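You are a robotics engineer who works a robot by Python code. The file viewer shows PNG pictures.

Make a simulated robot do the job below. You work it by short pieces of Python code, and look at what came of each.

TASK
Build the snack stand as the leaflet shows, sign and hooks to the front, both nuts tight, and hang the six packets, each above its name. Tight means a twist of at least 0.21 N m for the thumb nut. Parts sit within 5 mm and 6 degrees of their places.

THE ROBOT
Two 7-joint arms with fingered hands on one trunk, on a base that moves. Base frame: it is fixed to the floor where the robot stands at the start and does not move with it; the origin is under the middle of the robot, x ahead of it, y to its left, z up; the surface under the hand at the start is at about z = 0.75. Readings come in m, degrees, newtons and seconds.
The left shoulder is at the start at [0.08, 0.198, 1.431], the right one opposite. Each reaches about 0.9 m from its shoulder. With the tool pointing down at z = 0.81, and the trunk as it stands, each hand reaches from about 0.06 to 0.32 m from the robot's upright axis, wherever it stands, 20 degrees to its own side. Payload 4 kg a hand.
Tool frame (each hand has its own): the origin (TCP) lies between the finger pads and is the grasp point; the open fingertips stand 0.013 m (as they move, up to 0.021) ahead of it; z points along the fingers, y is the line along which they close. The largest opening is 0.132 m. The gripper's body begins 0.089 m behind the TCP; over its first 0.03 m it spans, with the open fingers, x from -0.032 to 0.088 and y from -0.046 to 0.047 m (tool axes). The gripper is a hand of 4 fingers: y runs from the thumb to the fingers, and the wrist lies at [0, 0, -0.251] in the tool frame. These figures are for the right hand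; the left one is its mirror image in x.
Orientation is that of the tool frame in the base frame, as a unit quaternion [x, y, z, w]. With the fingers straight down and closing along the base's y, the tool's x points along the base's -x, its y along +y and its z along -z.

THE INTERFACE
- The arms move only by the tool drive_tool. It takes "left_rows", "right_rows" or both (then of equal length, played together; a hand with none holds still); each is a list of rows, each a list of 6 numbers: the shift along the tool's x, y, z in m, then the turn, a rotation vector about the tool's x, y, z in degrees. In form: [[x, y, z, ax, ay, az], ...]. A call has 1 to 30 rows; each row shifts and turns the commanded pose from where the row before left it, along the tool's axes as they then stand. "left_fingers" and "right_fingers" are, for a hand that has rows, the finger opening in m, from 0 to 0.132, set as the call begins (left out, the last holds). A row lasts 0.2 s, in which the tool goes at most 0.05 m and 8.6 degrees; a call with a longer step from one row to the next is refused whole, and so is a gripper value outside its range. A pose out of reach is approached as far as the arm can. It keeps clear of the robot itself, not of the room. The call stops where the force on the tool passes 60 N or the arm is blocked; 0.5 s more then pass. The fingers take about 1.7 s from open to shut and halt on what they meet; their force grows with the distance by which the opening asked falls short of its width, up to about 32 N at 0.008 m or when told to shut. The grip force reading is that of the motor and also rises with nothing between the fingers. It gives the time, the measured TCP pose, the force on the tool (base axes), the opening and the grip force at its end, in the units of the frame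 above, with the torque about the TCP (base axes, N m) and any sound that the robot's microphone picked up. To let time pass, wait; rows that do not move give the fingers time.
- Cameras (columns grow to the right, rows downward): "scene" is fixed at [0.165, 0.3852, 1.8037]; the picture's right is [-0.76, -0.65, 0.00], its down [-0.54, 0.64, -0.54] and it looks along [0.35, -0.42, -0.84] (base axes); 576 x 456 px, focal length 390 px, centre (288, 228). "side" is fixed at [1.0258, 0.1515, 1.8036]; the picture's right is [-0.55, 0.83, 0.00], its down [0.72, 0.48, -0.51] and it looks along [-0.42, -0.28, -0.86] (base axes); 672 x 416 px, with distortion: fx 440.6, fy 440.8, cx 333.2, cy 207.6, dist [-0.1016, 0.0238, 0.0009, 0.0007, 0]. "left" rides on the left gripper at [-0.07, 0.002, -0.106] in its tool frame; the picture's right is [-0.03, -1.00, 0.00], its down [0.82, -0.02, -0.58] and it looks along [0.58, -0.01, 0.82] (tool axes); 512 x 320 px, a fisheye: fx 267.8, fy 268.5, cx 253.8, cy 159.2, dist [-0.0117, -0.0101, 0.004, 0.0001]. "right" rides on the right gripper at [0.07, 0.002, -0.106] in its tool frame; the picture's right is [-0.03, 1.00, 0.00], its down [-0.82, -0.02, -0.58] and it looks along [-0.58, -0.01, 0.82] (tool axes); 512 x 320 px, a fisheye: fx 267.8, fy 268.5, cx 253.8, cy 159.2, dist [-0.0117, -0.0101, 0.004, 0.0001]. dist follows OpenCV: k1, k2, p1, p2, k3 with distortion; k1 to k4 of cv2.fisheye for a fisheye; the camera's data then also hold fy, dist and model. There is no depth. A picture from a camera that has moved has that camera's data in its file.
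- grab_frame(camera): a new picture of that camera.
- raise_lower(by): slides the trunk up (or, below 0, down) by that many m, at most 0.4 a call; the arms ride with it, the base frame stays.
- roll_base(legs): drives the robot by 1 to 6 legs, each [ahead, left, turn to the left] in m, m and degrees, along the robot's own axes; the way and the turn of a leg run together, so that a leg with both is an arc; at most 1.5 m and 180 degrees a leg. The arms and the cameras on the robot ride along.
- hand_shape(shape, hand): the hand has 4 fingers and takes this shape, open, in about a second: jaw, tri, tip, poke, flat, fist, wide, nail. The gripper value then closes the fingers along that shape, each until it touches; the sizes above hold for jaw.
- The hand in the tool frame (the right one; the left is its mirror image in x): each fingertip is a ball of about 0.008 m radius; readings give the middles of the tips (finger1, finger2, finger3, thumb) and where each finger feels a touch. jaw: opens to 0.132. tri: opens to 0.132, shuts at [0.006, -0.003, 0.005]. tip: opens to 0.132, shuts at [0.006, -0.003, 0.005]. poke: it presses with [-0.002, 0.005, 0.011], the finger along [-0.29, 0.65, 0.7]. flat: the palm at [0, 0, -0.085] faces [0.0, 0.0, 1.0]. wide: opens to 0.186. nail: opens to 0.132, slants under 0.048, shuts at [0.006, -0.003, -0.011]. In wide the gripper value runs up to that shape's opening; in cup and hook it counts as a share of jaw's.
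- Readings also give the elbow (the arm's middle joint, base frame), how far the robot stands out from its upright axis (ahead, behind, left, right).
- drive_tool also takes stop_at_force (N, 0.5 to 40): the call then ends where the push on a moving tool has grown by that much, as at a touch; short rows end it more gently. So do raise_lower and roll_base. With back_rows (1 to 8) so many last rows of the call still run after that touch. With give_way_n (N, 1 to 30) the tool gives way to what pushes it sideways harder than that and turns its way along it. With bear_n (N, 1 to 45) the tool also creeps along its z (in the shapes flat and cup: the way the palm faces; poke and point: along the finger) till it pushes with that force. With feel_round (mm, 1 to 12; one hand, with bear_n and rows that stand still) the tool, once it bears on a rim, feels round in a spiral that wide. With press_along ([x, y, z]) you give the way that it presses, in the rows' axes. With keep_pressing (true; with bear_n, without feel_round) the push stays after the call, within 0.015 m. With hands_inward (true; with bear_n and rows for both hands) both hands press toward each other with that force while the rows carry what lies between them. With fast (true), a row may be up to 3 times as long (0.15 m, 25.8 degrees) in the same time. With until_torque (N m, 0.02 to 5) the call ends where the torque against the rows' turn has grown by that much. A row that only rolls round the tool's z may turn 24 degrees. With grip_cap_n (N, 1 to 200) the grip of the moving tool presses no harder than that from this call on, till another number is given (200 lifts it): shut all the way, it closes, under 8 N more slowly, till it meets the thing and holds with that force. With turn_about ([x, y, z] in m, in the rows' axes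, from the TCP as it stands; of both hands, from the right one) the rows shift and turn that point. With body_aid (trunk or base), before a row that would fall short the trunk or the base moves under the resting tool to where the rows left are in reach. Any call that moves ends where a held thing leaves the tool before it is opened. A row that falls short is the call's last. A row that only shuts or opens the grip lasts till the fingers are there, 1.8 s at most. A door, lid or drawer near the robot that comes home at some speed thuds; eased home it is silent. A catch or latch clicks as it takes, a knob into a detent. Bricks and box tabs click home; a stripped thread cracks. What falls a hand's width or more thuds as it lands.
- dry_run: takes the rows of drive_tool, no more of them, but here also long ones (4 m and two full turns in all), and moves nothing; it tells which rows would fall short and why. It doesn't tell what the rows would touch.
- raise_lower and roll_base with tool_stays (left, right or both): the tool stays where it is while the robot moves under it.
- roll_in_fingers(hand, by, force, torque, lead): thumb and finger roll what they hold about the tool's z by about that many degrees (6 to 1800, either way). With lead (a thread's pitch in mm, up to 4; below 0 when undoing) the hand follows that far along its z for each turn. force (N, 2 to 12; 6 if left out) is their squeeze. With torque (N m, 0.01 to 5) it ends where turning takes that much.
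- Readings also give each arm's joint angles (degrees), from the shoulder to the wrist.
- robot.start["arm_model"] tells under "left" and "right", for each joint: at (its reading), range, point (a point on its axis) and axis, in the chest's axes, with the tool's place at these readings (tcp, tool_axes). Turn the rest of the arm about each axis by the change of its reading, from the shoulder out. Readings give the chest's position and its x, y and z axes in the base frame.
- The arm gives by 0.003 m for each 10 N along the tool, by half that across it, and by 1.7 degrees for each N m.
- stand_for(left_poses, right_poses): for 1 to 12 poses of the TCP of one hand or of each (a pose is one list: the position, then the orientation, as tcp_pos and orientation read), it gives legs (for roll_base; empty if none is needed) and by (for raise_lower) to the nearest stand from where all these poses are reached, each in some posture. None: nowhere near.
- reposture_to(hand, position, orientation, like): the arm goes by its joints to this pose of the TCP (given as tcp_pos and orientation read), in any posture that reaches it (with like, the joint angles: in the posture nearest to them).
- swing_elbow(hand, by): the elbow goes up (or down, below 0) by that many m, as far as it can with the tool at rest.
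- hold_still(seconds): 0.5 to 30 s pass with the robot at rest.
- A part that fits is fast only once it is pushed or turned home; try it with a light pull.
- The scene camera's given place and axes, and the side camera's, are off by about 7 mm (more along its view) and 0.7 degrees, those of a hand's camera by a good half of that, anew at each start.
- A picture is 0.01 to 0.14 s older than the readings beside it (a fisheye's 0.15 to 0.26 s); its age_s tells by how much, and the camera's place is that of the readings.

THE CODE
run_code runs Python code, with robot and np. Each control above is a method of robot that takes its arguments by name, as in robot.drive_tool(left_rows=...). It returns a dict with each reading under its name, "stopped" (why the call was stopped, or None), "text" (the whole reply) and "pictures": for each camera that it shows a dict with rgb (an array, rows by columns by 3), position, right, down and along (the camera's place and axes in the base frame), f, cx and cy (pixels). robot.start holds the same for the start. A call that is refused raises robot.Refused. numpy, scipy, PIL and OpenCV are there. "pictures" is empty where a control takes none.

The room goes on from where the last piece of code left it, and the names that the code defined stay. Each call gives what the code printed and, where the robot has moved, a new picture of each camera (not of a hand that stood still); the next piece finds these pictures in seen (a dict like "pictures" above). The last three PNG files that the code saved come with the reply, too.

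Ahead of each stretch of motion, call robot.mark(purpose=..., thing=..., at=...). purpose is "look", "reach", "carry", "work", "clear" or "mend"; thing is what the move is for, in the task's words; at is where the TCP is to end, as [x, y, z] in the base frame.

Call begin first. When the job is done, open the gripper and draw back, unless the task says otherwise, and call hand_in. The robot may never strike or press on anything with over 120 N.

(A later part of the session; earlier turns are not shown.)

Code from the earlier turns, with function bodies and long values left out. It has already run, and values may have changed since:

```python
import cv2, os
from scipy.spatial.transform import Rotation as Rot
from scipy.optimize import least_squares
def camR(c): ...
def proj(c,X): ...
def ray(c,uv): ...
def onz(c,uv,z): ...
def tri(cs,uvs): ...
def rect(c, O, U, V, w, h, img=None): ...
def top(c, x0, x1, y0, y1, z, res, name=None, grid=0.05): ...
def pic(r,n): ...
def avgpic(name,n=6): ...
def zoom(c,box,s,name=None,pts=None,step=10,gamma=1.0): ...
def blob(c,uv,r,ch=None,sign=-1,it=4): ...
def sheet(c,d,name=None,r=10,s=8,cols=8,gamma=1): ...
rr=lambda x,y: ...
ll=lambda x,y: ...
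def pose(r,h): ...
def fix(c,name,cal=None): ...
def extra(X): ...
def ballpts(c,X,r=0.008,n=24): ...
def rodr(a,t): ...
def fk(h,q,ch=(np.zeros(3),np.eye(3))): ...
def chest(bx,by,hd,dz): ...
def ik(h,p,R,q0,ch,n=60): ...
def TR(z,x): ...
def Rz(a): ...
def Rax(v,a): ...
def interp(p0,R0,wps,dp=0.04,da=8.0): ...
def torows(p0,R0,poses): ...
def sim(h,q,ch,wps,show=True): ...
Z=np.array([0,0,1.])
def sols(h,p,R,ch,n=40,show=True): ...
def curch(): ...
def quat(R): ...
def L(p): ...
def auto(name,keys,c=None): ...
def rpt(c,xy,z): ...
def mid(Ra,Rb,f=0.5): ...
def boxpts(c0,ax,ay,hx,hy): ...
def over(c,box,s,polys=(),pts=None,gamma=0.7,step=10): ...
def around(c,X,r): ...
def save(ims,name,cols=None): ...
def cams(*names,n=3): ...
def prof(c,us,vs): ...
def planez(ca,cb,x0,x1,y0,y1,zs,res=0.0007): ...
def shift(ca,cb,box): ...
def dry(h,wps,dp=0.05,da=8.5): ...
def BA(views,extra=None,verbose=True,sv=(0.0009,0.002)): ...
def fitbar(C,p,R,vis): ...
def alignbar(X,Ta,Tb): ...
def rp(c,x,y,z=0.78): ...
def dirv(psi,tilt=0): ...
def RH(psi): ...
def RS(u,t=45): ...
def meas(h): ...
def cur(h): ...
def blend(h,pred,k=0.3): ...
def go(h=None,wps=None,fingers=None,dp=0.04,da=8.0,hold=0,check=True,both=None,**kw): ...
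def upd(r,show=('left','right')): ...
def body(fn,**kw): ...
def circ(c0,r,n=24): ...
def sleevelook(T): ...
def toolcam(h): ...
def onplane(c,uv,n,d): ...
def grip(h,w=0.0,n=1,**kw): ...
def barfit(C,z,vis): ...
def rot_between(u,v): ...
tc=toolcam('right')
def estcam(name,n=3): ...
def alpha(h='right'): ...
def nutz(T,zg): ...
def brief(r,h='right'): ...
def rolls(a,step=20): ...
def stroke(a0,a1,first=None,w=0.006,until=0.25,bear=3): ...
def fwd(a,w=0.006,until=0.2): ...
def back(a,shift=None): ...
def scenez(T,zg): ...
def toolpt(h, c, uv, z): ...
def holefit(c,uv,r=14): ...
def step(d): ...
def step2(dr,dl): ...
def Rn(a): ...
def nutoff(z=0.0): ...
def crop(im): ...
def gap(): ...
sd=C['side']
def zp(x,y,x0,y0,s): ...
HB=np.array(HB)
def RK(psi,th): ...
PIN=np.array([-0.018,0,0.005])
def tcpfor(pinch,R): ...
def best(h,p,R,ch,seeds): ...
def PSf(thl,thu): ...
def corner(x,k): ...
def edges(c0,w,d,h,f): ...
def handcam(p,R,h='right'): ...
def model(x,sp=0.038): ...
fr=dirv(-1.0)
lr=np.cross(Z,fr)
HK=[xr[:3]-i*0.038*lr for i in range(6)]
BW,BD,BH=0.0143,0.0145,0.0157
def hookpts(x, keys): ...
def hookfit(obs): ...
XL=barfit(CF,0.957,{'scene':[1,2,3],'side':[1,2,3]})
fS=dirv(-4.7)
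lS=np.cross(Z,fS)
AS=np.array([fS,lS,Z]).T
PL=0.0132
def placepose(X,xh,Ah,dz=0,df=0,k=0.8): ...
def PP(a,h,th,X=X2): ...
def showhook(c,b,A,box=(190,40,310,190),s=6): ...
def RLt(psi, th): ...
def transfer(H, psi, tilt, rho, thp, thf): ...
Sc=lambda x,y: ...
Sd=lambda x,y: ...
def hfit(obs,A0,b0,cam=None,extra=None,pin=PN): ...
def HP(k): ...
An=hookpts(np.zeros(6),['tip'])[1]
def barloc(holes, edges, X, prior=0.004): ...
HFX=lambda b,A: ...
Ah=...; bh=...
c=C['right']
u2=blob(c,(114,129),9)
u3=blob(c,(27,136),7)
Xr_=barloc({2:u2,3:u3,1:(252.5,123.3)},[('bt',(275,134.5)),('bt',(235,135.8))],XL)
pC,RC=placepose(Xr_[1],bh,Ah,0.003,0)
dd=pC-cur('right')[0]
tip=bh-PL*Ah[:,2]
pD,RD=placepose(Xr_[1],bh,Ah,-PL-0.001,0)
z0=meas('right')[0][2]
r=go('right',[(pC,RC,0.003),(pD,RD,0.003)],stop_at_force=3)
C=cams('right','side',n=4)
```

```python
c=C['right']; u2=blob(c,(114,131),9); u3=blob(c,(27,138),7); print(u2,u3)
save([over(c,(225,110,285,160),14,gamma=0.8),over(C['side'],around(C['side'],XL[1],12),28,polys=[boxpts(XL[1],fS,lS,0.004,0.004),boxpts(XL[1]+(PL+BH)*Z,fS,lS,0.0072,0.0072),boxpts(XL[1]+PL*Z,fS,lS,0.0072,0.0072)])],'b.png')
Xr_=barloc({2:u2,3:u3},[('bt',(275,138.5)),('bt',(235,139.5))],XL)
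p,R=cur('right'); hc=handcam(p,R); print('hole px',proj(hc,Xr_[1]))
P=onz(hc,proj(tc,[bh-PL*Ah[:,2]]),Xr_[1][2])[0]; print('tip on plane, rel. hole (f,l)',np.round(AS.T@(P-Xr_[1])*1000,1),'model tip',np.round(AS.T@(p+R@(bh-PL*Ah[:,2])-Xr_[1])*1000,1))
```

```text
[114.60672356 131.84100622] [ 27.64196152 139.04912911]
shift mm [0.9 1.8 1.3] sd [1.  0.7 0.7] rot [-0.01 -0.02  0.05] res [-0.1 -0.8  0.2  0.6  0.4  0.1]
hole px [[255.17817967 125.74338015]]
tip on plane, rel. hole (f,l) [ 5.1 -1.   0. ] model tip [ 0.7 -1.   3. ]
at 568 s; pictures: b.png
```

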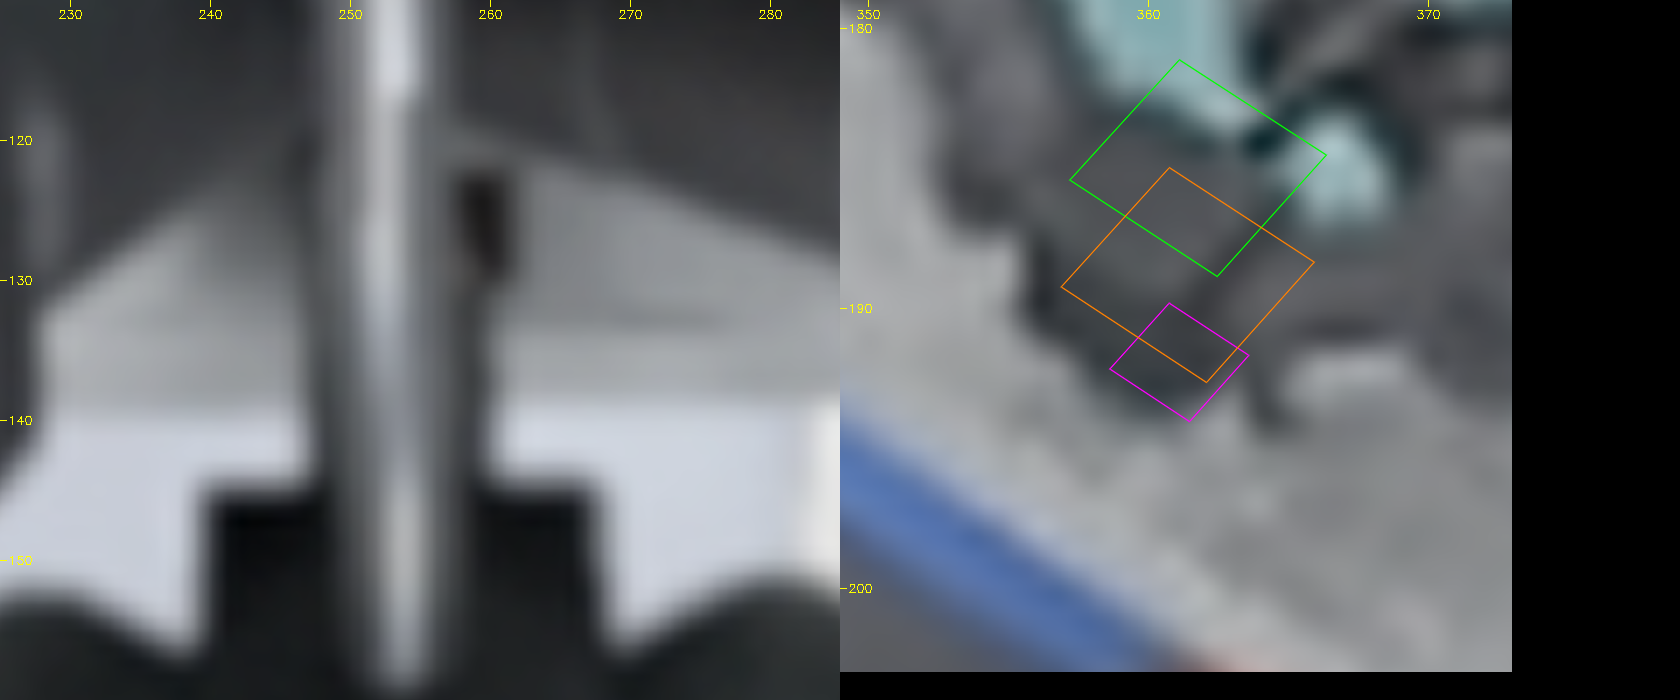

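```python
BW,BD,BH,PL=0.0148,0.015,0.0163,0.0136
bh,Ah=hfit({(-1,-1,0):(239.6,144.9),(-1,1,0):(267.9,144.5),(-1,-1,1):(239.2,172.3),(-1,1,1):(268.8,171.4),(1,-1,1):(241.2,186),(1,1,1):(268.4,185.4),'tip':(250,60.5)},An,bh,pin=PIN,extra=HFX)
print('model tip',np.round(AS.T@(p+R@(bh-PL*Ah[:,2])-Xr_[1])*1000,1))
d=-0.005*fS+0.0008*lS; z0=meas('right')[0][2]
r=go('right',[(p+0.0012*Z+0.2*d,R),(p+0.0012*Z+d,R,0.003),(p+d-0.0145*Z,R,0.0025)],stop_at_force=3); print('sank mm',round((z0-r['right_tcp_pos'][2])*1000,1))
C=cams('right','side',n=4)
save([over(C['right'],(200,40,300,200),5,gamma=0.6),over(C['side'],around(C['side'],XL[1],25),14)],'b.png')
```

```text
b [-0.0148  0.0017  0.015 ] rot (hook axes) [-0.1 -0.6 -0.2] pinch [-1.2 -1.7 10.5] res 0.78 wire angle 114.4
model tip [ 6.  -1.   0.5]
t=571.2 stopped=stopped in row 10 (right hand): the force on the tool changed by as much as was asked; the base [0.0039, -0.4566, 20.3] chest z 1.4168
  right [0.5362, -0.0906, 0.9686] F [-0.1, -2.4, 1.9] T [0.0, -0.04, -0.08] w 0.0023 g 5.5 q [-42.2, 52.5, 14.4, 13.3, -1.1, -84.5, 8.1]
  * right_touch [None, [-0.0181, 0.0082, 0.0045], [-0.0177, -0.0069, 0.0052], None]
  miss mm [-0.1  0.5  2.2] deg [-0.09  0.02 -0.08]
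sank mm 12.3
at 571 s; pictures: scene, right, side, b.png
```

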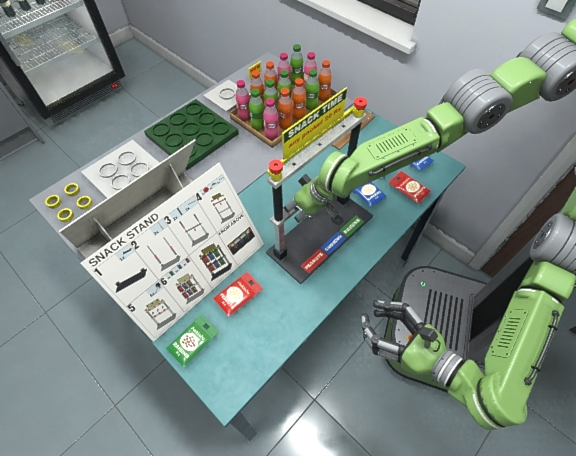

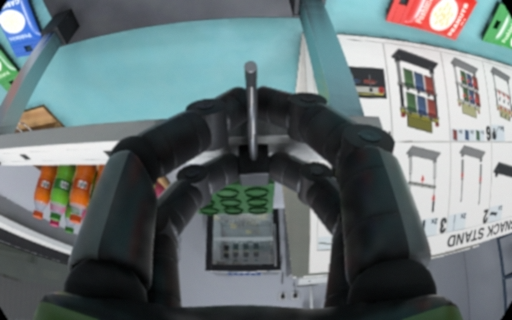

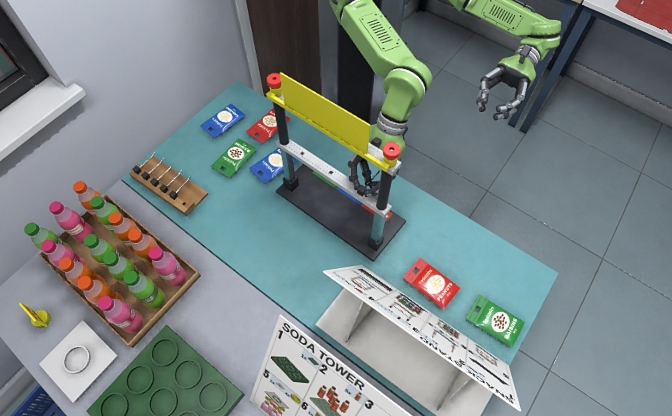

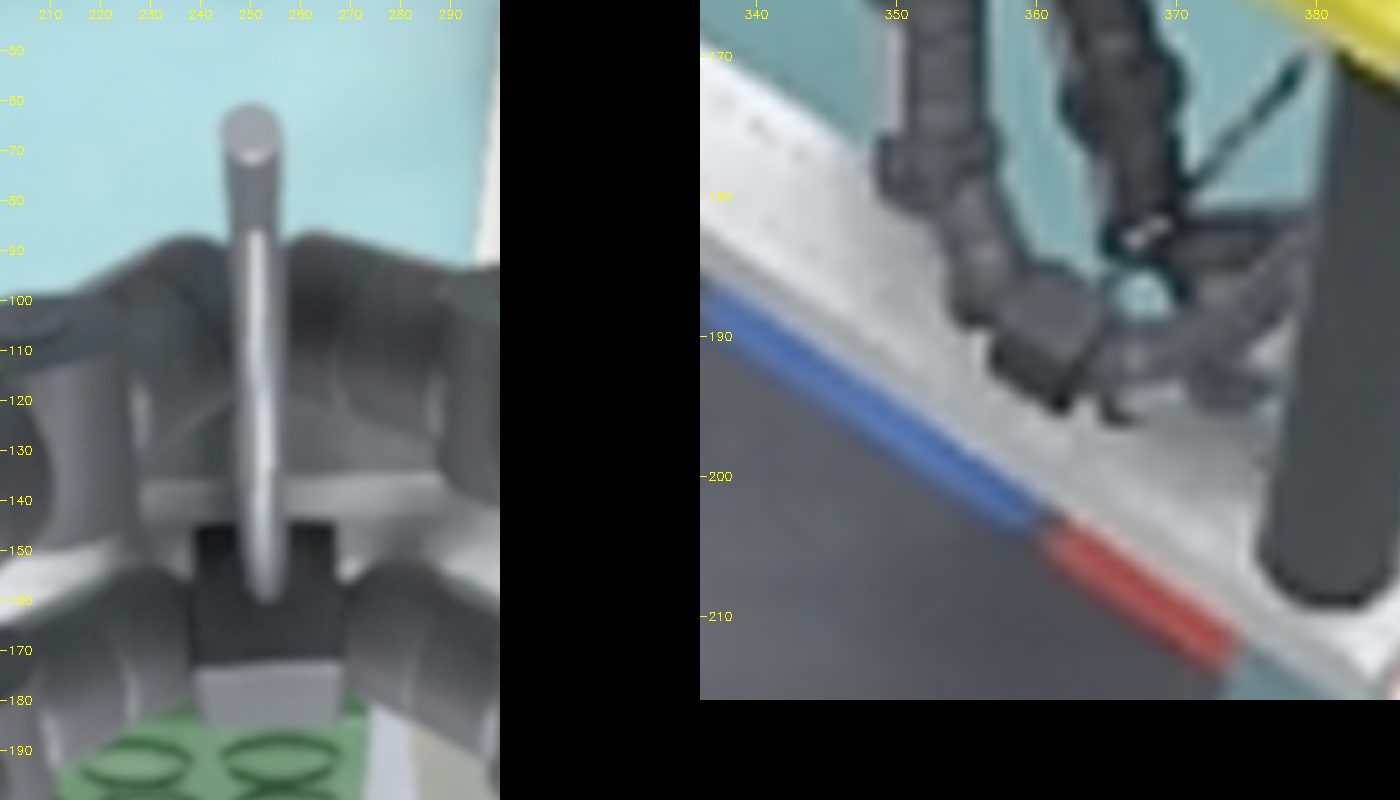

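```python
p,R=cur('right'); z1=meas('right')[0][2]
r=go('right',[(p-0.004*Z-0.0008*lS,R,0.0014)],stop_at_force=4,hold=2); print('sank mm',round((z1-r['right_tcp_pos'][2])*1000,1))
C=cams('right',n=4); c=C['right']
u2=blob(c,(116,147),9); u3=blob(c,(28,157),7); print(u2,u3)
save([over(C['right'],(200,40,300,200),5,gamma=0.6),over(c,(0,110,140,200),5)],'b.png')
```

```text
t=572.4 stopped=stopped in row 3 (right hand): the force on the tool changed by as much as was asked; the  base [0.0039, -0.4566, 20.3] chest z 1.4138
  right [0.5364, -0.0906, 0.9685] F [-1.2, -1.7, 2.6] T [-0.02, -0.03, -0.01] w 0.0023 g 5.6 q [-42.2, 51.5, 15.0, 15.1, -0.3, -86.0, 8.0]
  * right_touch [None, [-0.0177, 0.0082, 0.0055], [-0.0173, -0.0066, 0.0053], None]
  miss mm [0.3 0.8 3.9] deg [ 0.04 -0.1   0.1 ]
sank mm 0.1
[124.90167616 145.30189668] [ 24.7296051  157.08761349]
at 572 s; pictures: scene, side, b.png
```

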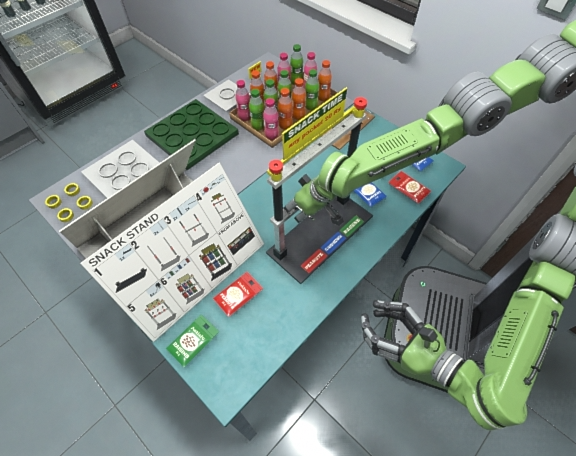

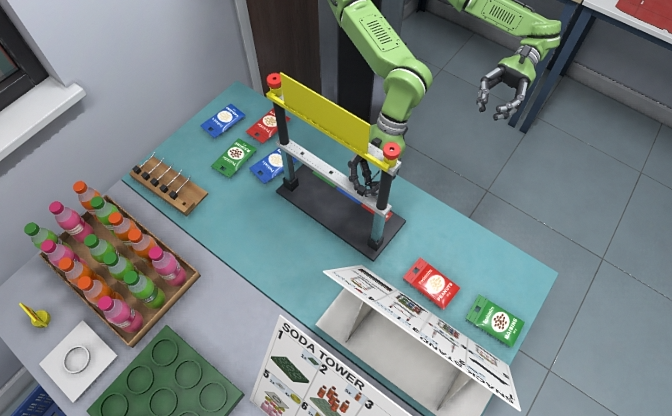

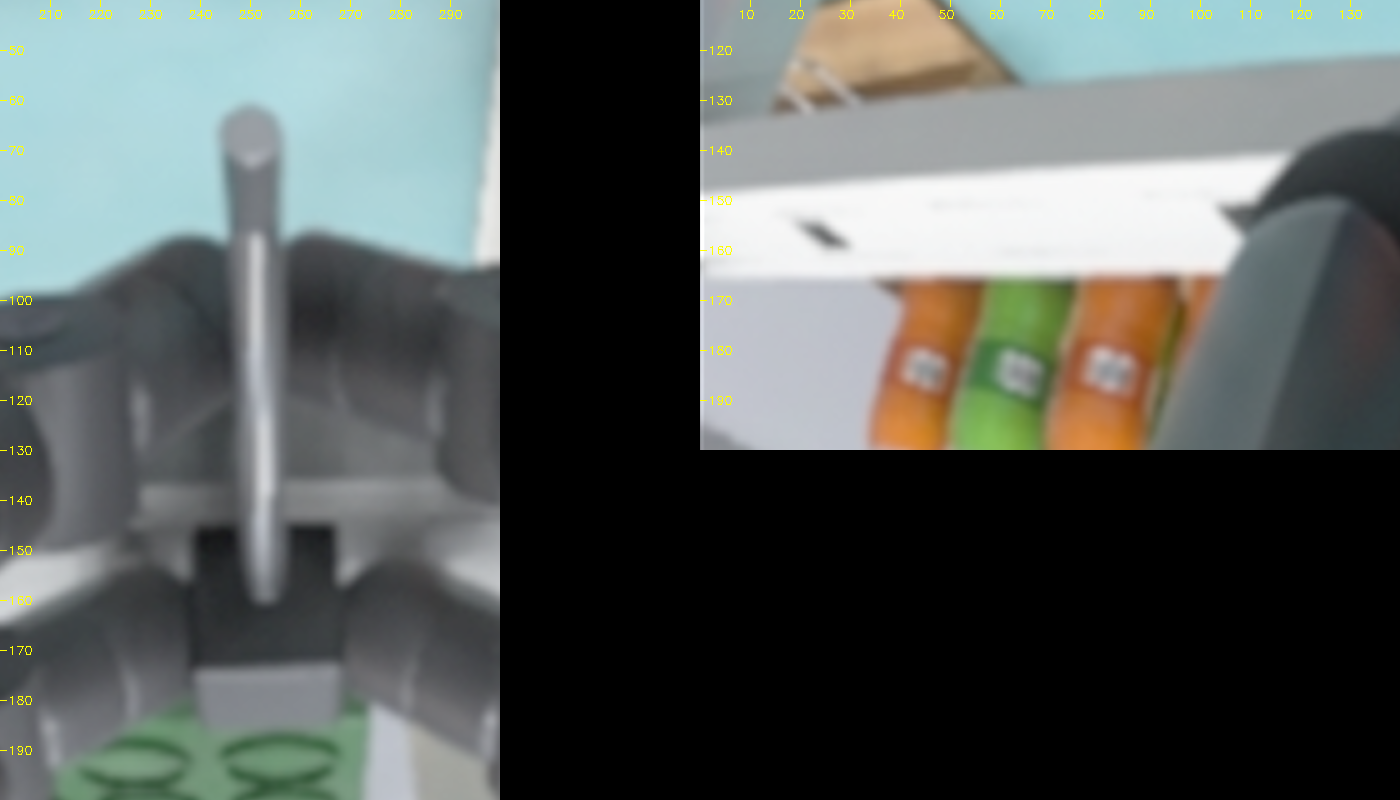

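```python
def vedge(c,u0,u1,v0,v1,sign):
    g=c['rgb'][:,u0:u1+1].astype(float).mean((1,2)); vs=np.arange(v0,v1,0.05); gi=np.interp(vs,np.arange(len(g)),g); from scipy.ndimage import gaussian_filter1d
    d=sign*gaussian_filter1d(np.gradient(gi),12); return (u0+u1)/2,round(float(vs[d.argmax()]),2)
E=[('ft',vedge(c,270,282,131,141,1)),('ft',vedge(c,231,239,132,141,1)),('ft',vedge(c,56,64,139,149,1)),('bt',vedge(c,60,72,160,170,-1)),('fb',vedge(c,80,90,120,130,-1)),('ft',vedge(c,96,104,137,146,1))]; print(E,vedge(c,240,245,141,149,-1),vedge(c,260,265,141,149,-1))
Xr_=barloc({3:u3},E,XL); p,R=cur('right'); hc=handcam(p,R)
print('seated front-bottom edge would be at',proj(hc,Xr_[1]-BD/2*fS), 'ft',proj(hc,Xr_[1]-0.014*fS))
print('model bottom rel hole',np.round(AS.T@(p+R@bh-Xr_[1])*1000,1))
```

```text
[('ft', (276.0, 135.75)), ('ft', (235.0, 136.95)), ('ft', (60.0, 144.3)), ('bt', (66.0, 165.35)), ('fb', (85.0, 124.9)), ('ft', (100.0, 142.05))] (242.5, 144.9) (262.5, 144.35)
shift mm [-2.5  6.7  4.2] sd [1.4 2.4 1. ] rot [-0.09 -0.01  0.06] res [-0.2 -0.8 -0.1 -0.9  0.1  0.   2.5 -0.4]
seated front-bottom edge would be at [[261.86422016 142.89091337]] ft [[261.93109014 135.95587217]]
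model bottom rel hole [ 4.3 -4.3 -1.2]
at 572 s; pictures: none, as the robot has not moved
```

```python
p,R=cur('right')
robot.mark(purpose='clear',thing='hook 1',at=[float(v) for v in p-0.05*R[:,2]])
r=go('right',[(p,R),(p-0.012*R[:,2],R),(p-0.05*R[:,2],R,0.02)],fingers=0.020)
C=cams('right','side','scene',n=4)
save([over(C['right'],(190,0,310,160),5,gamma=0.6),over(C['side'],around(C['side'],XL[1],25),16)],'b.png')
```

```text
t=574.5 stopped=None base [0.0039, -0.4566, 20.3] chest z 1.4159
  right [0.5129, -0.0882, 1.0136] F [0.0, -0.7, -0.1] T [0.01, 0.03, -0.01] w 0.0194 g 0.0 q [-44.2, 41.4, 29.0, 21.3, 5.7, -98.9, 10.7]
  miss mm [-1.4  0.6  0.3] deg [-0.    0.06  0.16]
at 574 s; pictures: scene, right, side, b.png
```

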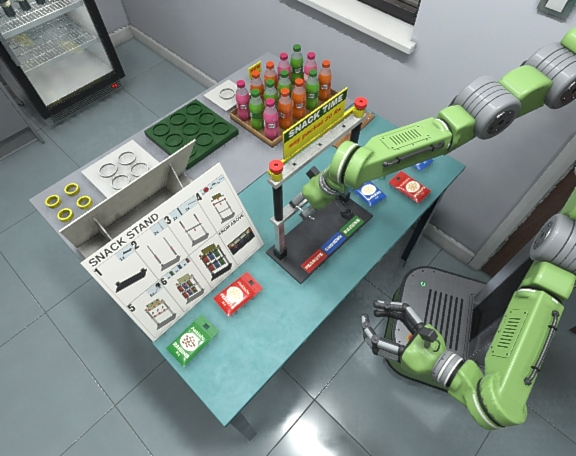

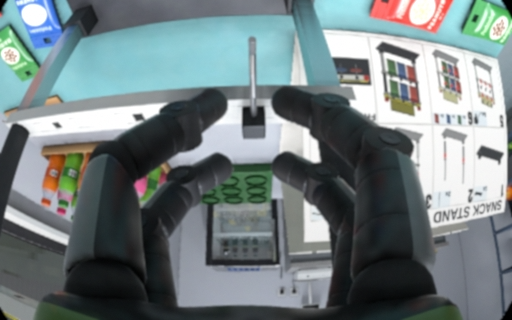

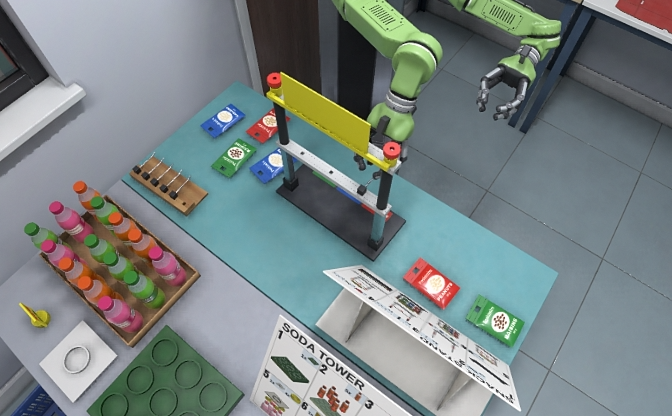

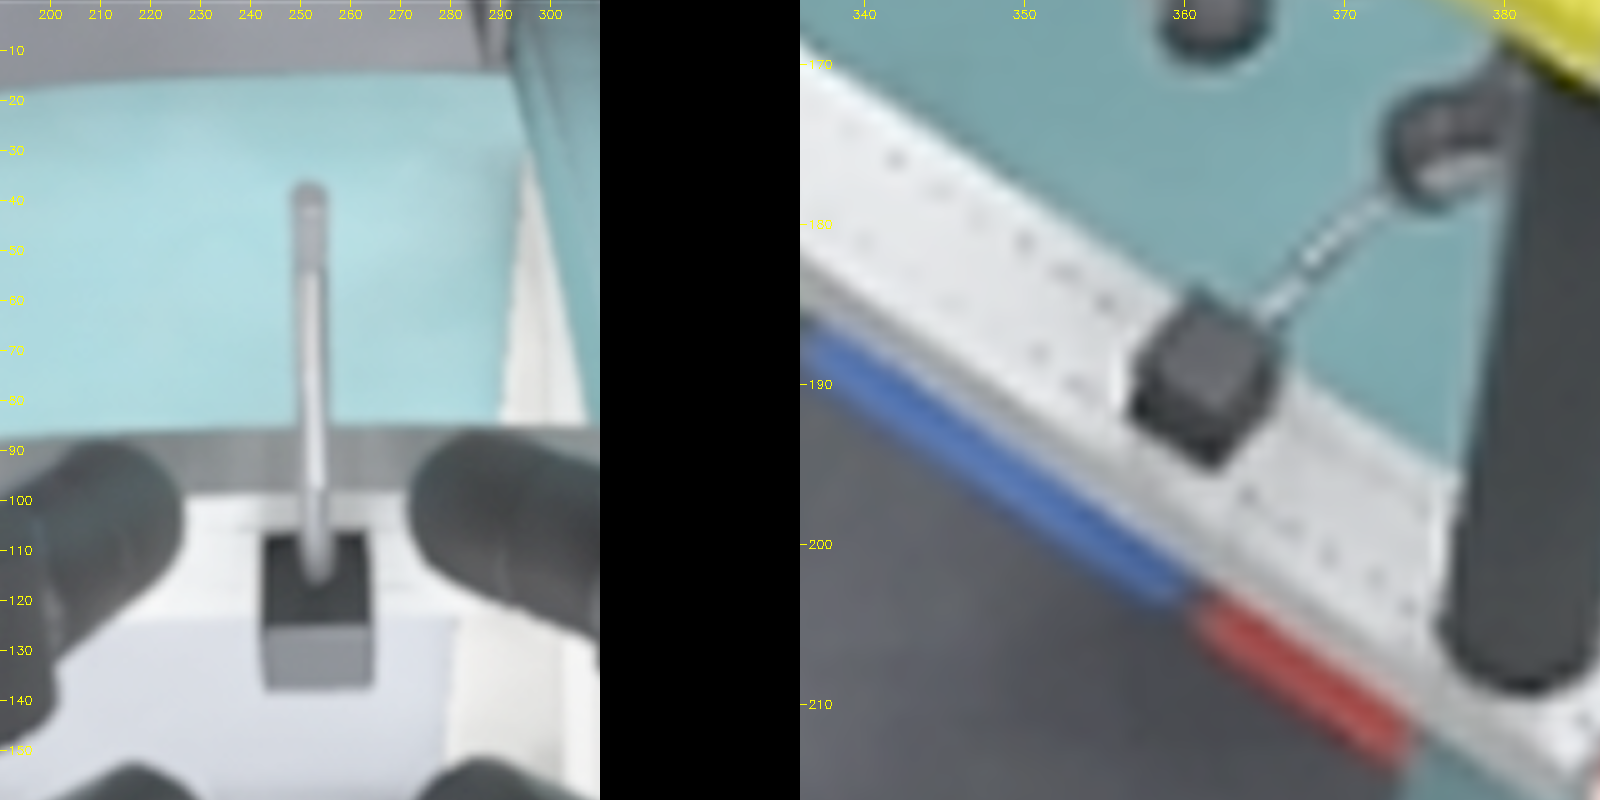

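```python
c=C['right']; CH1=c; PH1=cur('right'); u2=blob(c,(139,117),8); u3=blob(c,(55,126),7); print(u2,u3)
E=[('ft',vedge(c,230,240,94,104,1)),('ft',vedge(c,262,270,94,104,1)),('bt',vedge(c,228,238,118,128,-1)),('bt',vedge(c,268,276,118,128,-1)),('fb',vedge(c,230,244,81,91,-1))]; print(E)
Xr_=barloc({2:u2,3:u3},E,XL); p,R=cur('right'); hc=handcam(p,R)
b1,A1=hfit({(-1,-1,0):(242.3,106.8),(-1,1,0):(263.8,106.4),(-1,-1,1):(242.2,125.6),(-1,1,1):(264.8,125.2),(1,-1,1):(243,138.2),(1,1,1):(264.7,137.8),'tip':(251.8,39.5)},R.T@AS,R.T@(Xr_[1]-p),extra=lambda b,A:[(fS@(p+R@b-Xr_[1]))/0.0004])
print('bottom rel hole',np.round(AS.T@(p+R@b1-Xr_[1])*1000,1))
```

```text
[143.1468167  125.31844257] [ 56.8089131  124.74777397]
[('ft', (235.0, 99.05)), ('ft', (266.0, 98.5)), ('bt', (233.0, 123.45)), ('bt', (272.0, 123.0)), ('fb', (237.0, 85.45))]
shift mm [-3.9  9.2  7.8] sd [0.9 0.6 0.8] rot [ 0.29 -0.05 -0.32] res [ -1.7 -20.6   1.2  10.5   3.5   2.6   4.9   3.5   3.7]
b [-0.0114  0.0013  0.0595] rot (hook axes) [-0.4  2.7 -0.5] pinch [-52.1  -2.2  33.3] res 0.99 wire angle 119.0
bottom rel hole [ 0.1 -6.8 -1.2]
at 574 s; pictures: none, as the robot has not moved
```

```python
def findhole(c,uv,r=14):
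    s=6; x0,y0=uv[0]-r,uv[1]-r
    g=cv2.warpAffine(c['rgb'].astype(np.float32).mean(2),np.float32([[s,0,-x0*s],[0,s,-y0*s]]),(2*r*s,2*r*s),flags=cv2.INTER_CUBIC,borderMode=cv2.BORDER_REPLICATE)
    hi=np.percentile(g,75); best_=None
    m=(g<hi*0.68).astype(np.uint8); n,lab,st,cen=cv2.connectedComponentsWithStats(m)
    for k in range(1,n):
        x,y,w,h,a=st[k]
        if x==0 or y==0 or x+w==g.shape[1] or y+h==g.shape[0] or a<8*s*s: continue
        d=np.linalg.norm(cen[k]/s-r)
        if best_ is None or d<best_[0]: best_=(d,cen[k]/s+[x0,y0],a/s/s)
    return None if best_ is None else best_[1]
u2=findhole(c,(139,117)); u3=findhole(c,(56,124)); print(u2,u3)
Xr_=barloc({2:u2,3:u3},E,XL)
b1,A1=hfit({(-1,-1,0):(242.3,106.8),(-1,1,0):(263.8,106.4),(-1,-1,1):(242.2,125.6),(-1,1,1):(264.8,125.2),(1,-1,1):(243,138.2),(1,1,1):(264.7,137.8),'tip':(251.8,39.5)},R.T@AS,R.T@(Xr_[1]-p),extra=lambda b,A:[(fS@(p+R@b-Xr_[1]))/0.0004])
print('bottom rel hole',np.round(AS.T@(p+R@b1-Xr_[1])*1000,1))
```

```text
None [ 56.78262243 124.75766193]
Traceback (most recent call last):
  File "code178", line 13, in <module>
    Xr_=barloc({2:u2,3:u3},E,XL)
  File "code168", line 10, in barloc
    o=least_squares(res,np.zeros(6),x_scale=0.001); sd_=np.sqrt(np.diag(np.linalg.inv(o.jac.T@o.jac)))
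  File "code168", line 6, in res
    for i,uv in holes.items(): o+=list((proj(hc,X[i]+x[:3]-0.0003*Z)[0]-uv)/0.3)
                                        ~~~~~~~~~~~~~~~~~~~~~~~~~~~~~~~^~~
TypeError: unsupported operand type(s) for -: 'float' and 'NoneType'
at 574 s; pictures: none, as the robot has not moved
```

```python
u2=blob(c,(139,117),6.0,it=2); print(u2)
Xr_=barloc({2:u2,3:u3},E,XL)
b1,A1=hfit({(-1,-1,0):(242.3,106.8),(-1,1,0):(263.8,106.4),(-1,-1,1):(242.2,125.6),(-1,1,1):(264.8,125.2),(1,-1,1):(243,138.2),(1,1,1):(264.7,137.8),'tip':(251.8,39.5)},R.T@AS,R.T@(Xr_[1]-p),extra=lambda b,A:[(fS@(p+R@b-Xr_[1]))/0.0004])
print('bottom rel hole',np.round(AS.T@(p+R@b1-Xr_[1])*1000,1))
save([over(c,(110,95,170,140),10,gamma=0.7)],'b.png')
```

```text
[138.57661077 116.92910706]
shift mm [-0.1  2.4  2.6] sd [0.9 0.7 0.8] rot [-0.05  0.02 -0.03] res [ 0.  -0.6 -0.1  0.3 -0.  -0.4  0.2 -0.6  1.4]
b [-0.014   0.0012  0.0638] rot (hook axes) [-0.4  0.8 -0.5] pinch [-55.3  -2.2  37.8] res 0.45 wire angle 117.1
bottom rel hole [ 0.  -0.5  1.2]
at 574 s; pictures: b.png
```

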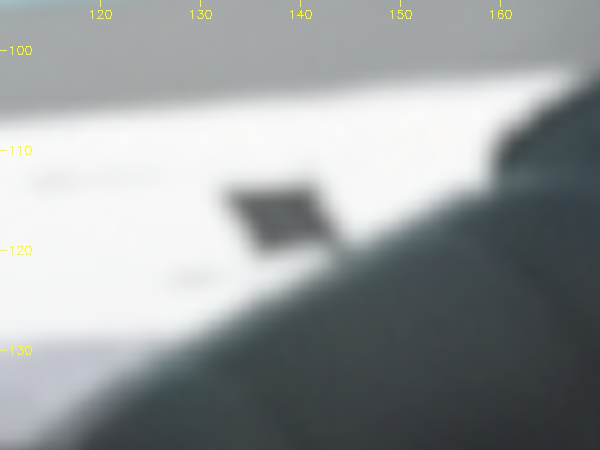

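```python
def Rpick(rho=6,th=23): return Rax(fr,-rho)@RK(-1.0,th)
def to_rack(i,via,hov=0.035):
    Rr=Rpick(6 if i<5 else 0); g=HK[i]+0.0115*Z-Rr@PIN
    robot.mark(purpose='reach',thing='hook %d'%(i+1),at=[float(v) for v in g])
    return go('right',via+[(np.array([0.62,HK[i][1]*0.7-0.15,0.90]),Rr),(g-hov*Rr[:,2],Rr,0.03)],fingers=0.0175,dp=0.045)
r=to_rack(1,[(np.array([0.46,-0.2,1.03]),RK(-4.7,25)),(np.array([0.45,-0.33,1.01]),RK(-4.7,25)),(np.array([0.49,-0.44,0.98]),RK(-3,24))])
C=cams('right','side',n=4)
save([over(C['right'],(190,10,310,170),5,gamma=0.6),over(C['right'],(0,20,200,170),5,gamma=0.6)],'b.png')
print([np.round(blob(C['side'],proj(C['side'],HB[i])[0],6.0)-blob(sd,proj(sd,HB[i])[0],6.0),2) for i in (3,4,5)])
```

```text
t=578.7 stopped=None base [0.0039, -0.4566, 20.3] chest z 1.4262
  right [0.7166, -0.5677, 0.8129] F [0.1, -0.4, -0.7] T [0.0, 0.0, 0.02] w 0.0171 g 0.1 q [11.9, 17.7, 24.5, 31.4, 5.3, -61.2, -60.0]
  miss mm [-1.2 -2.  -3. ] deg [ 0.25  0.41 -0.08]
[array([0.91, 0.31]), array([ 0.3 , -0.07]), array([-0. , -0.1])]
at 579 s; pictures: scene, right, side, b.png
```

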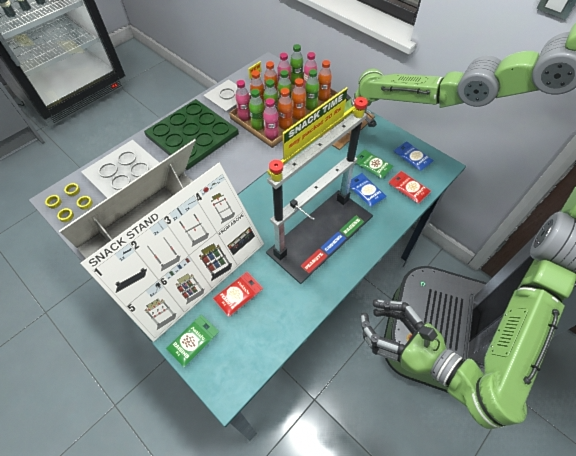

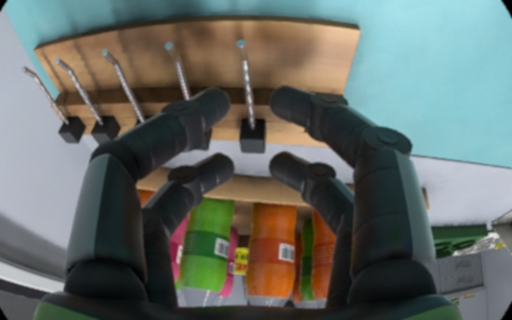

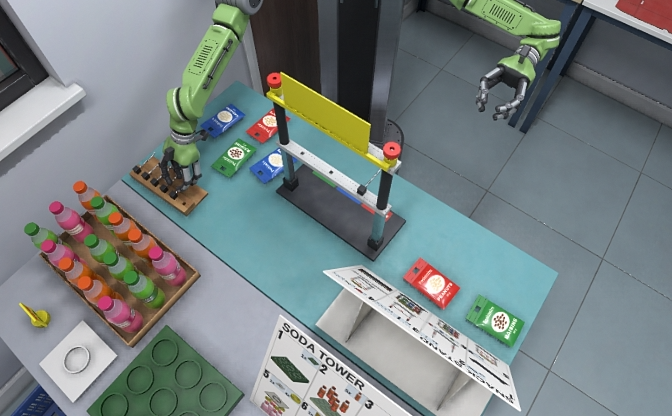

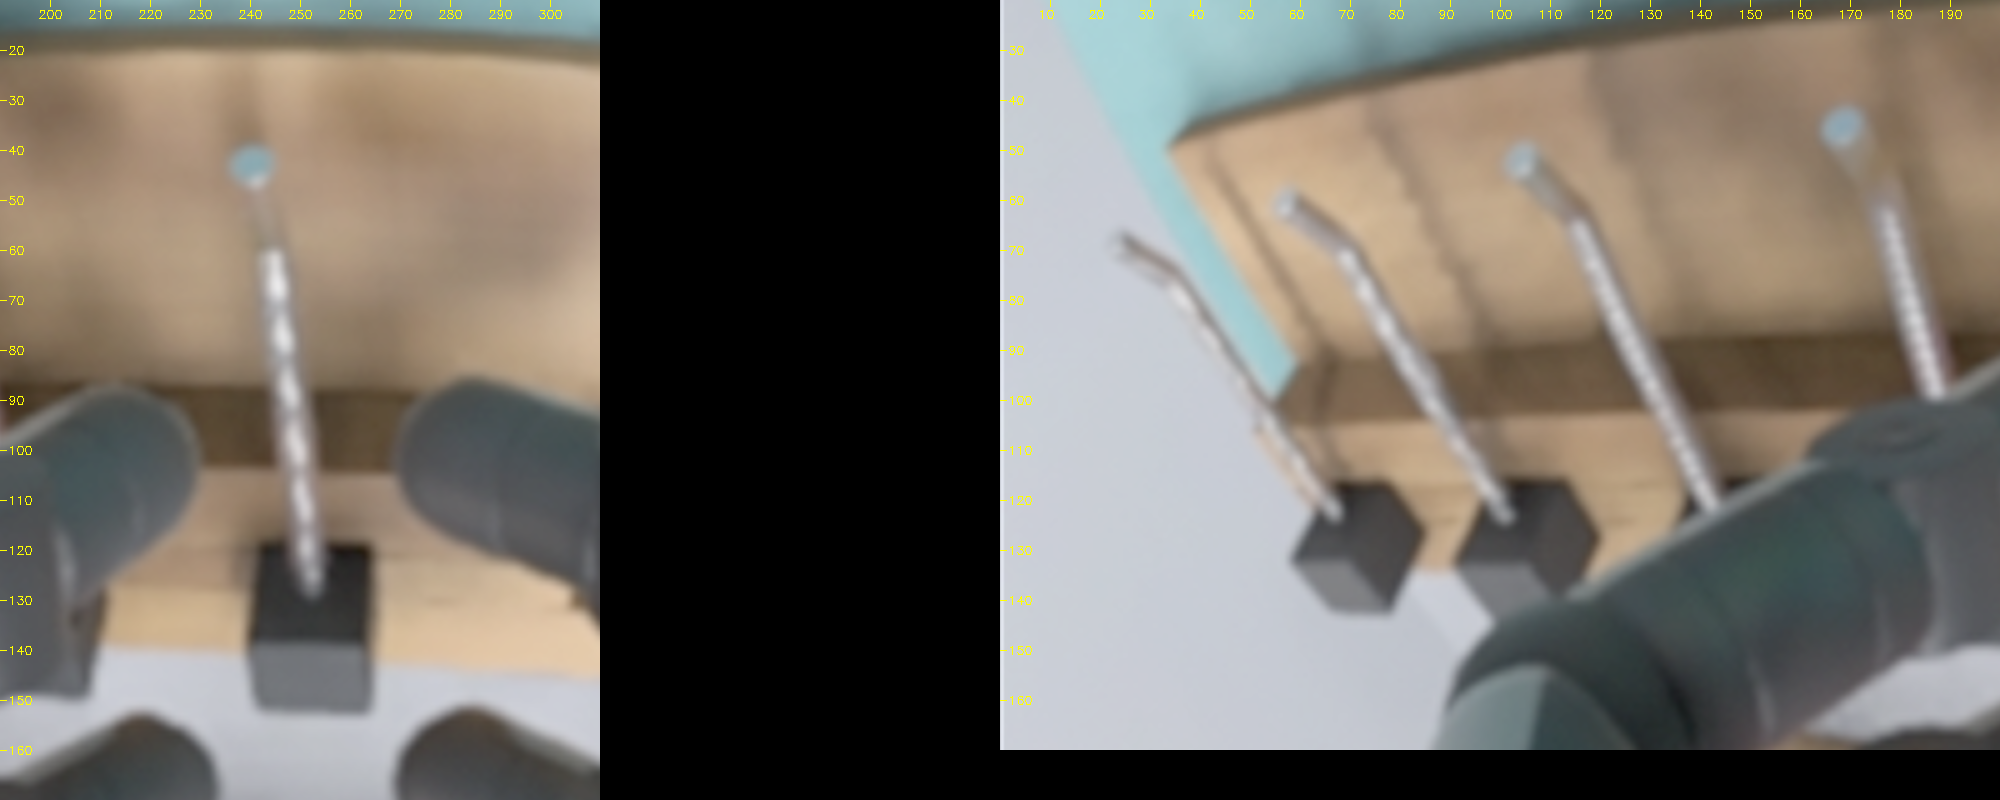

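```python
AR=np.array([fr,lr,Z]).T
def rackloc(obs):
    p,R=cur('right'); P=np.array([HK[i]+AR@HP(k) for i,k,_ in obs]); uv=np.array([o_[2] for o_ in obs])
    def res(x):
        hc=handcam(p,Rot.from_rotvec(x[3:]).as_matrix()@R); return np.r_[((proj(hc,P+x[:3])-uv)/0.5).ravel(),x[:3]/0.005,x[3:]/0.005]
    o=least_squares(res,np.zeros(6),x_scale=0.001,loss='soft_l1'); Rt=Rot.from_rotvec(o.x[3:]).as_matrix(); out_=np.array([p+Rt.T@(x_+o.x[:3]-p) for x_ in HK])
    print('rack shift',np.round(o.x[:3]*1000,1),np.round(np.degrees(o.x[3:]),2),'res',np.round(np.abs(o.fun[:-6]).max()*0.5,1),np.round(o.fun[:-6].std()*0.5,2)); return out_
own={(-1,-1,0):(241.8,118.5),(-1,1,0):(264.5,119),(-1,-1,1):(239.4,138.3),(-1,1,1):(263.3,139),(1,-1,1):(241.2,152.2),(1,1,1):(264.6,153),'tip':(240.3,42.5)}
obs=[(1,k,v) for k,v in own.items() if k!='tip']+[(2,'tip',(168.5,45)),(3,'tip',(104.4,52.3)),(4,'tip',(57.5,61)),(5,'tip',(24.5,68.5)),
(5,(-1,1,0),(78,116.5)),(5,(1,1,0),(85.2,126.6)),(5,(-1,-1,1),(58,132.3)),(5,(-1,1,1),(68.7,132)),(5,(1,1,1),(78.5,142.8)),(5,(1,-1,1),(66.5,142.5)),(4,(-1,1,0),(113,115.8)),(4,(1,1,0),(120,127.5)),(4,(-1,-1,1),(91,133)),(4,(-1,1,1),(105.6,132.8))]
HKr=rackloc(obs); p,R=cur('right')
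b1,A1=hfit(own,R.T@AR,R.T@(HKr[1]-p),pin=PIN); print('by size',np.round((p+R@b1-HKr[1])*1000,1))
```

```text
rack shift [ 3.7  0.1 -0.2] [ 0.29  0.16 -0.05] res 1.3 0.45
b [-0.0174  0.0017  0.0504] rot (hook axes) [-0.8 -0.6  2.8] pinch [-16.5   2.9  42.2] res 0.6 wire angle 112.0
by size [-0.7  0.1  0.7]
at 579 s; pictures: none, as the robot has not moved
```

```python
Bb=0.5*(HKr[1]+p+R@b1); g=Bb+0.0112*Z+0.0003*lr-R@PIN
r=go('right',[(g-0.012*R[:,2],R,0.013),(g,R,0.004)],stop_at_force=2.5); print(r.get('right_touch'))
C=cams('right',n=4)
save([over(C['right'],(200,40,300,200),6,gamma=0.6)],'b.png')
```

```text
t=581.1 stopped=stopped in row 5 (right hand): the force on the tool changed by as much as was asked; the  base [0.0039, -0.4566, 20.3] chest z 1.4242
  right [0.7347, -0.568, 0.7816] F [0.1, -0.3, 0.5] T [0.0, 0.02, 0.01] w 0.017 g 0.0 q [12.4, 34.6, 7.8, 20.6, -0.3, -48.4, -61.4]
  * right_touch [None, [-0.0139, 0.0148, 0.0138], [-0.0165, -0.0292, 0.0013], None]
  miss mm [-0.2  1.  -2.3] deg [0.26 0.07 0.09]
[None, [-0.0139, 0.0148, 0.0138], [-0.0165, -0.0292, 0.0013], None]
at 581 s; pictures: scene, right, side, b.png
```

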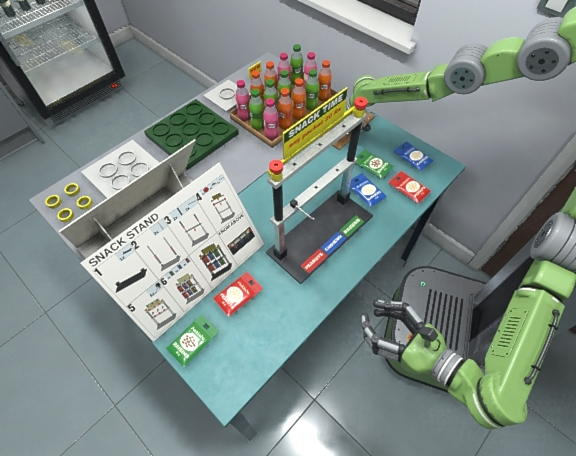

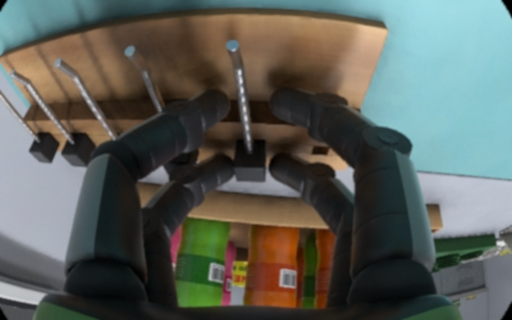

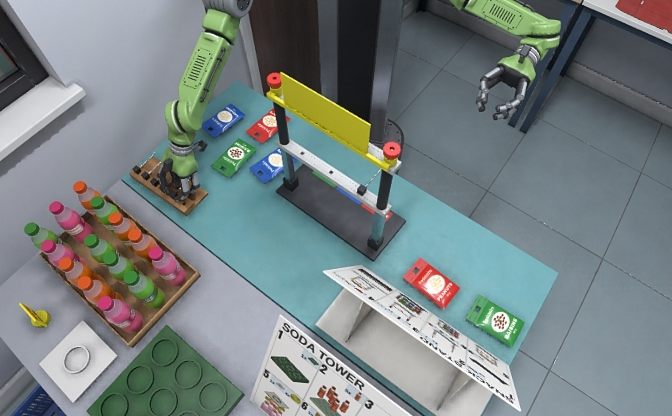

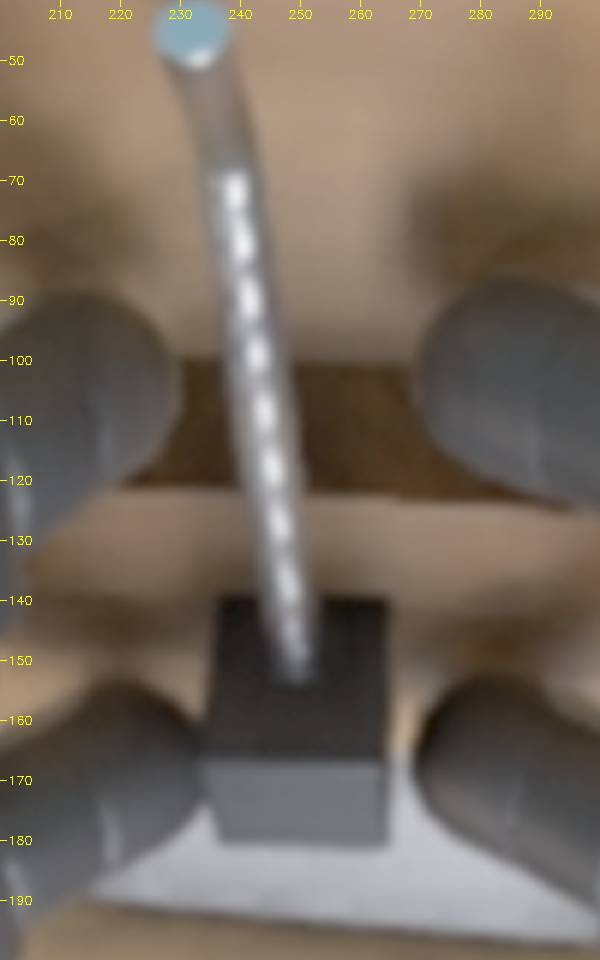

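```python
b1,A1=hfit({(-1,-1,0):(236.5,139.6),(-1,1,0):(264.8,139.6),(-1,-1,1):(233.8,166.3),(-1,1,1):(262.8,166.8),(1,-1,1):(237,180.6),(1,1,1):(264.8,181),'tip':(232,45.5)},A1,np.array([-0.014,0,0.015]),pin=PIN)
def closeon(h='right',cap=6):
    r=upd(robot.drive_tool(**{h+'_rows':[[0.]*6]*2,h+'_fingers':0.0},grip_cap_n=cap),())
    for _ in range(2):
        if r[h+'_gripper_force']<3 or not r.get(h+'_touch'): r=upd(robot.drive_tool(**{h+'_rows':[[0.]*6]*3}),())
    print('  g',r[h+'_gripper_force'],r[h+'_fingertips'],r.get(h+'_touch'),r.get(h+'_mean force')); return r
r=closeon()
p,R=cur('right')
robot.mark(purpose='carry',thing='hook 2 to the lower bar, middle hole',at=[0.529,-0.179,0.969])
r=go('right',[(p+0.016*Z,R,0.005),(p+0.035*Z,R,0.012)],stop_at_force=5); print(r['right_fingertips'])
C=cams('right',n=4)
save([over(C['right'],(200,30,300,200),6,gamma=0.6)],'b.png')
```

```text
b [-0.0117  0.0005  0.015 ] rot (hook axes) [-1.1  0.1 -0.2] pinch [ 2.1  0.3 11.6] res 0.61 wire angle 112.1
t=582.8 stopped=None base [0.0039, -0.4566, 20.3] chest z 1.4242
  g 3.5 [[0.0184, 0.0069, 0.0039], [-0.0186, 0.0135, 0.0051], [-0.0184, -0.0136, 0.0062], [0.0179, -0.0064, 0.0052]] [None, [-0.0176, 0.01, 0.008], [-0.0179, -0.0083, 0.0048], None] [0.16, 0.29, 1.69]
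t=585.5 stopped=None base [0.0039, -0.4566, 20.3] chest z 1.4242
  right [0.7347, -0.5671, 0.8187] F [0.5, -0.7, -0.4] T [0.0, 0.01, 0.0] w 0.0019 g 2.6 q [12.3, 23.2, 21.9, 27.4, 4.9, -59.5, -60.7]
  * right_touch [None, [-0.0175, 0.0095, 0.006], [-0.0171, -0.0067, 0.0057], [0.0172, -0.0008, -0.0021]]
  miss mm [0.  0.9 2.1] deg [ 0.15  0.14 -0.07]
[[0.0178, 0.0042, 0.0043], [-0.0183, 0.015, 0.0065], [-0.0176, -0.0126, 0.0059], [0.0179, -0.0042, 0.0043]]
at 585 s; pictures: scene, right, side, b.png
```

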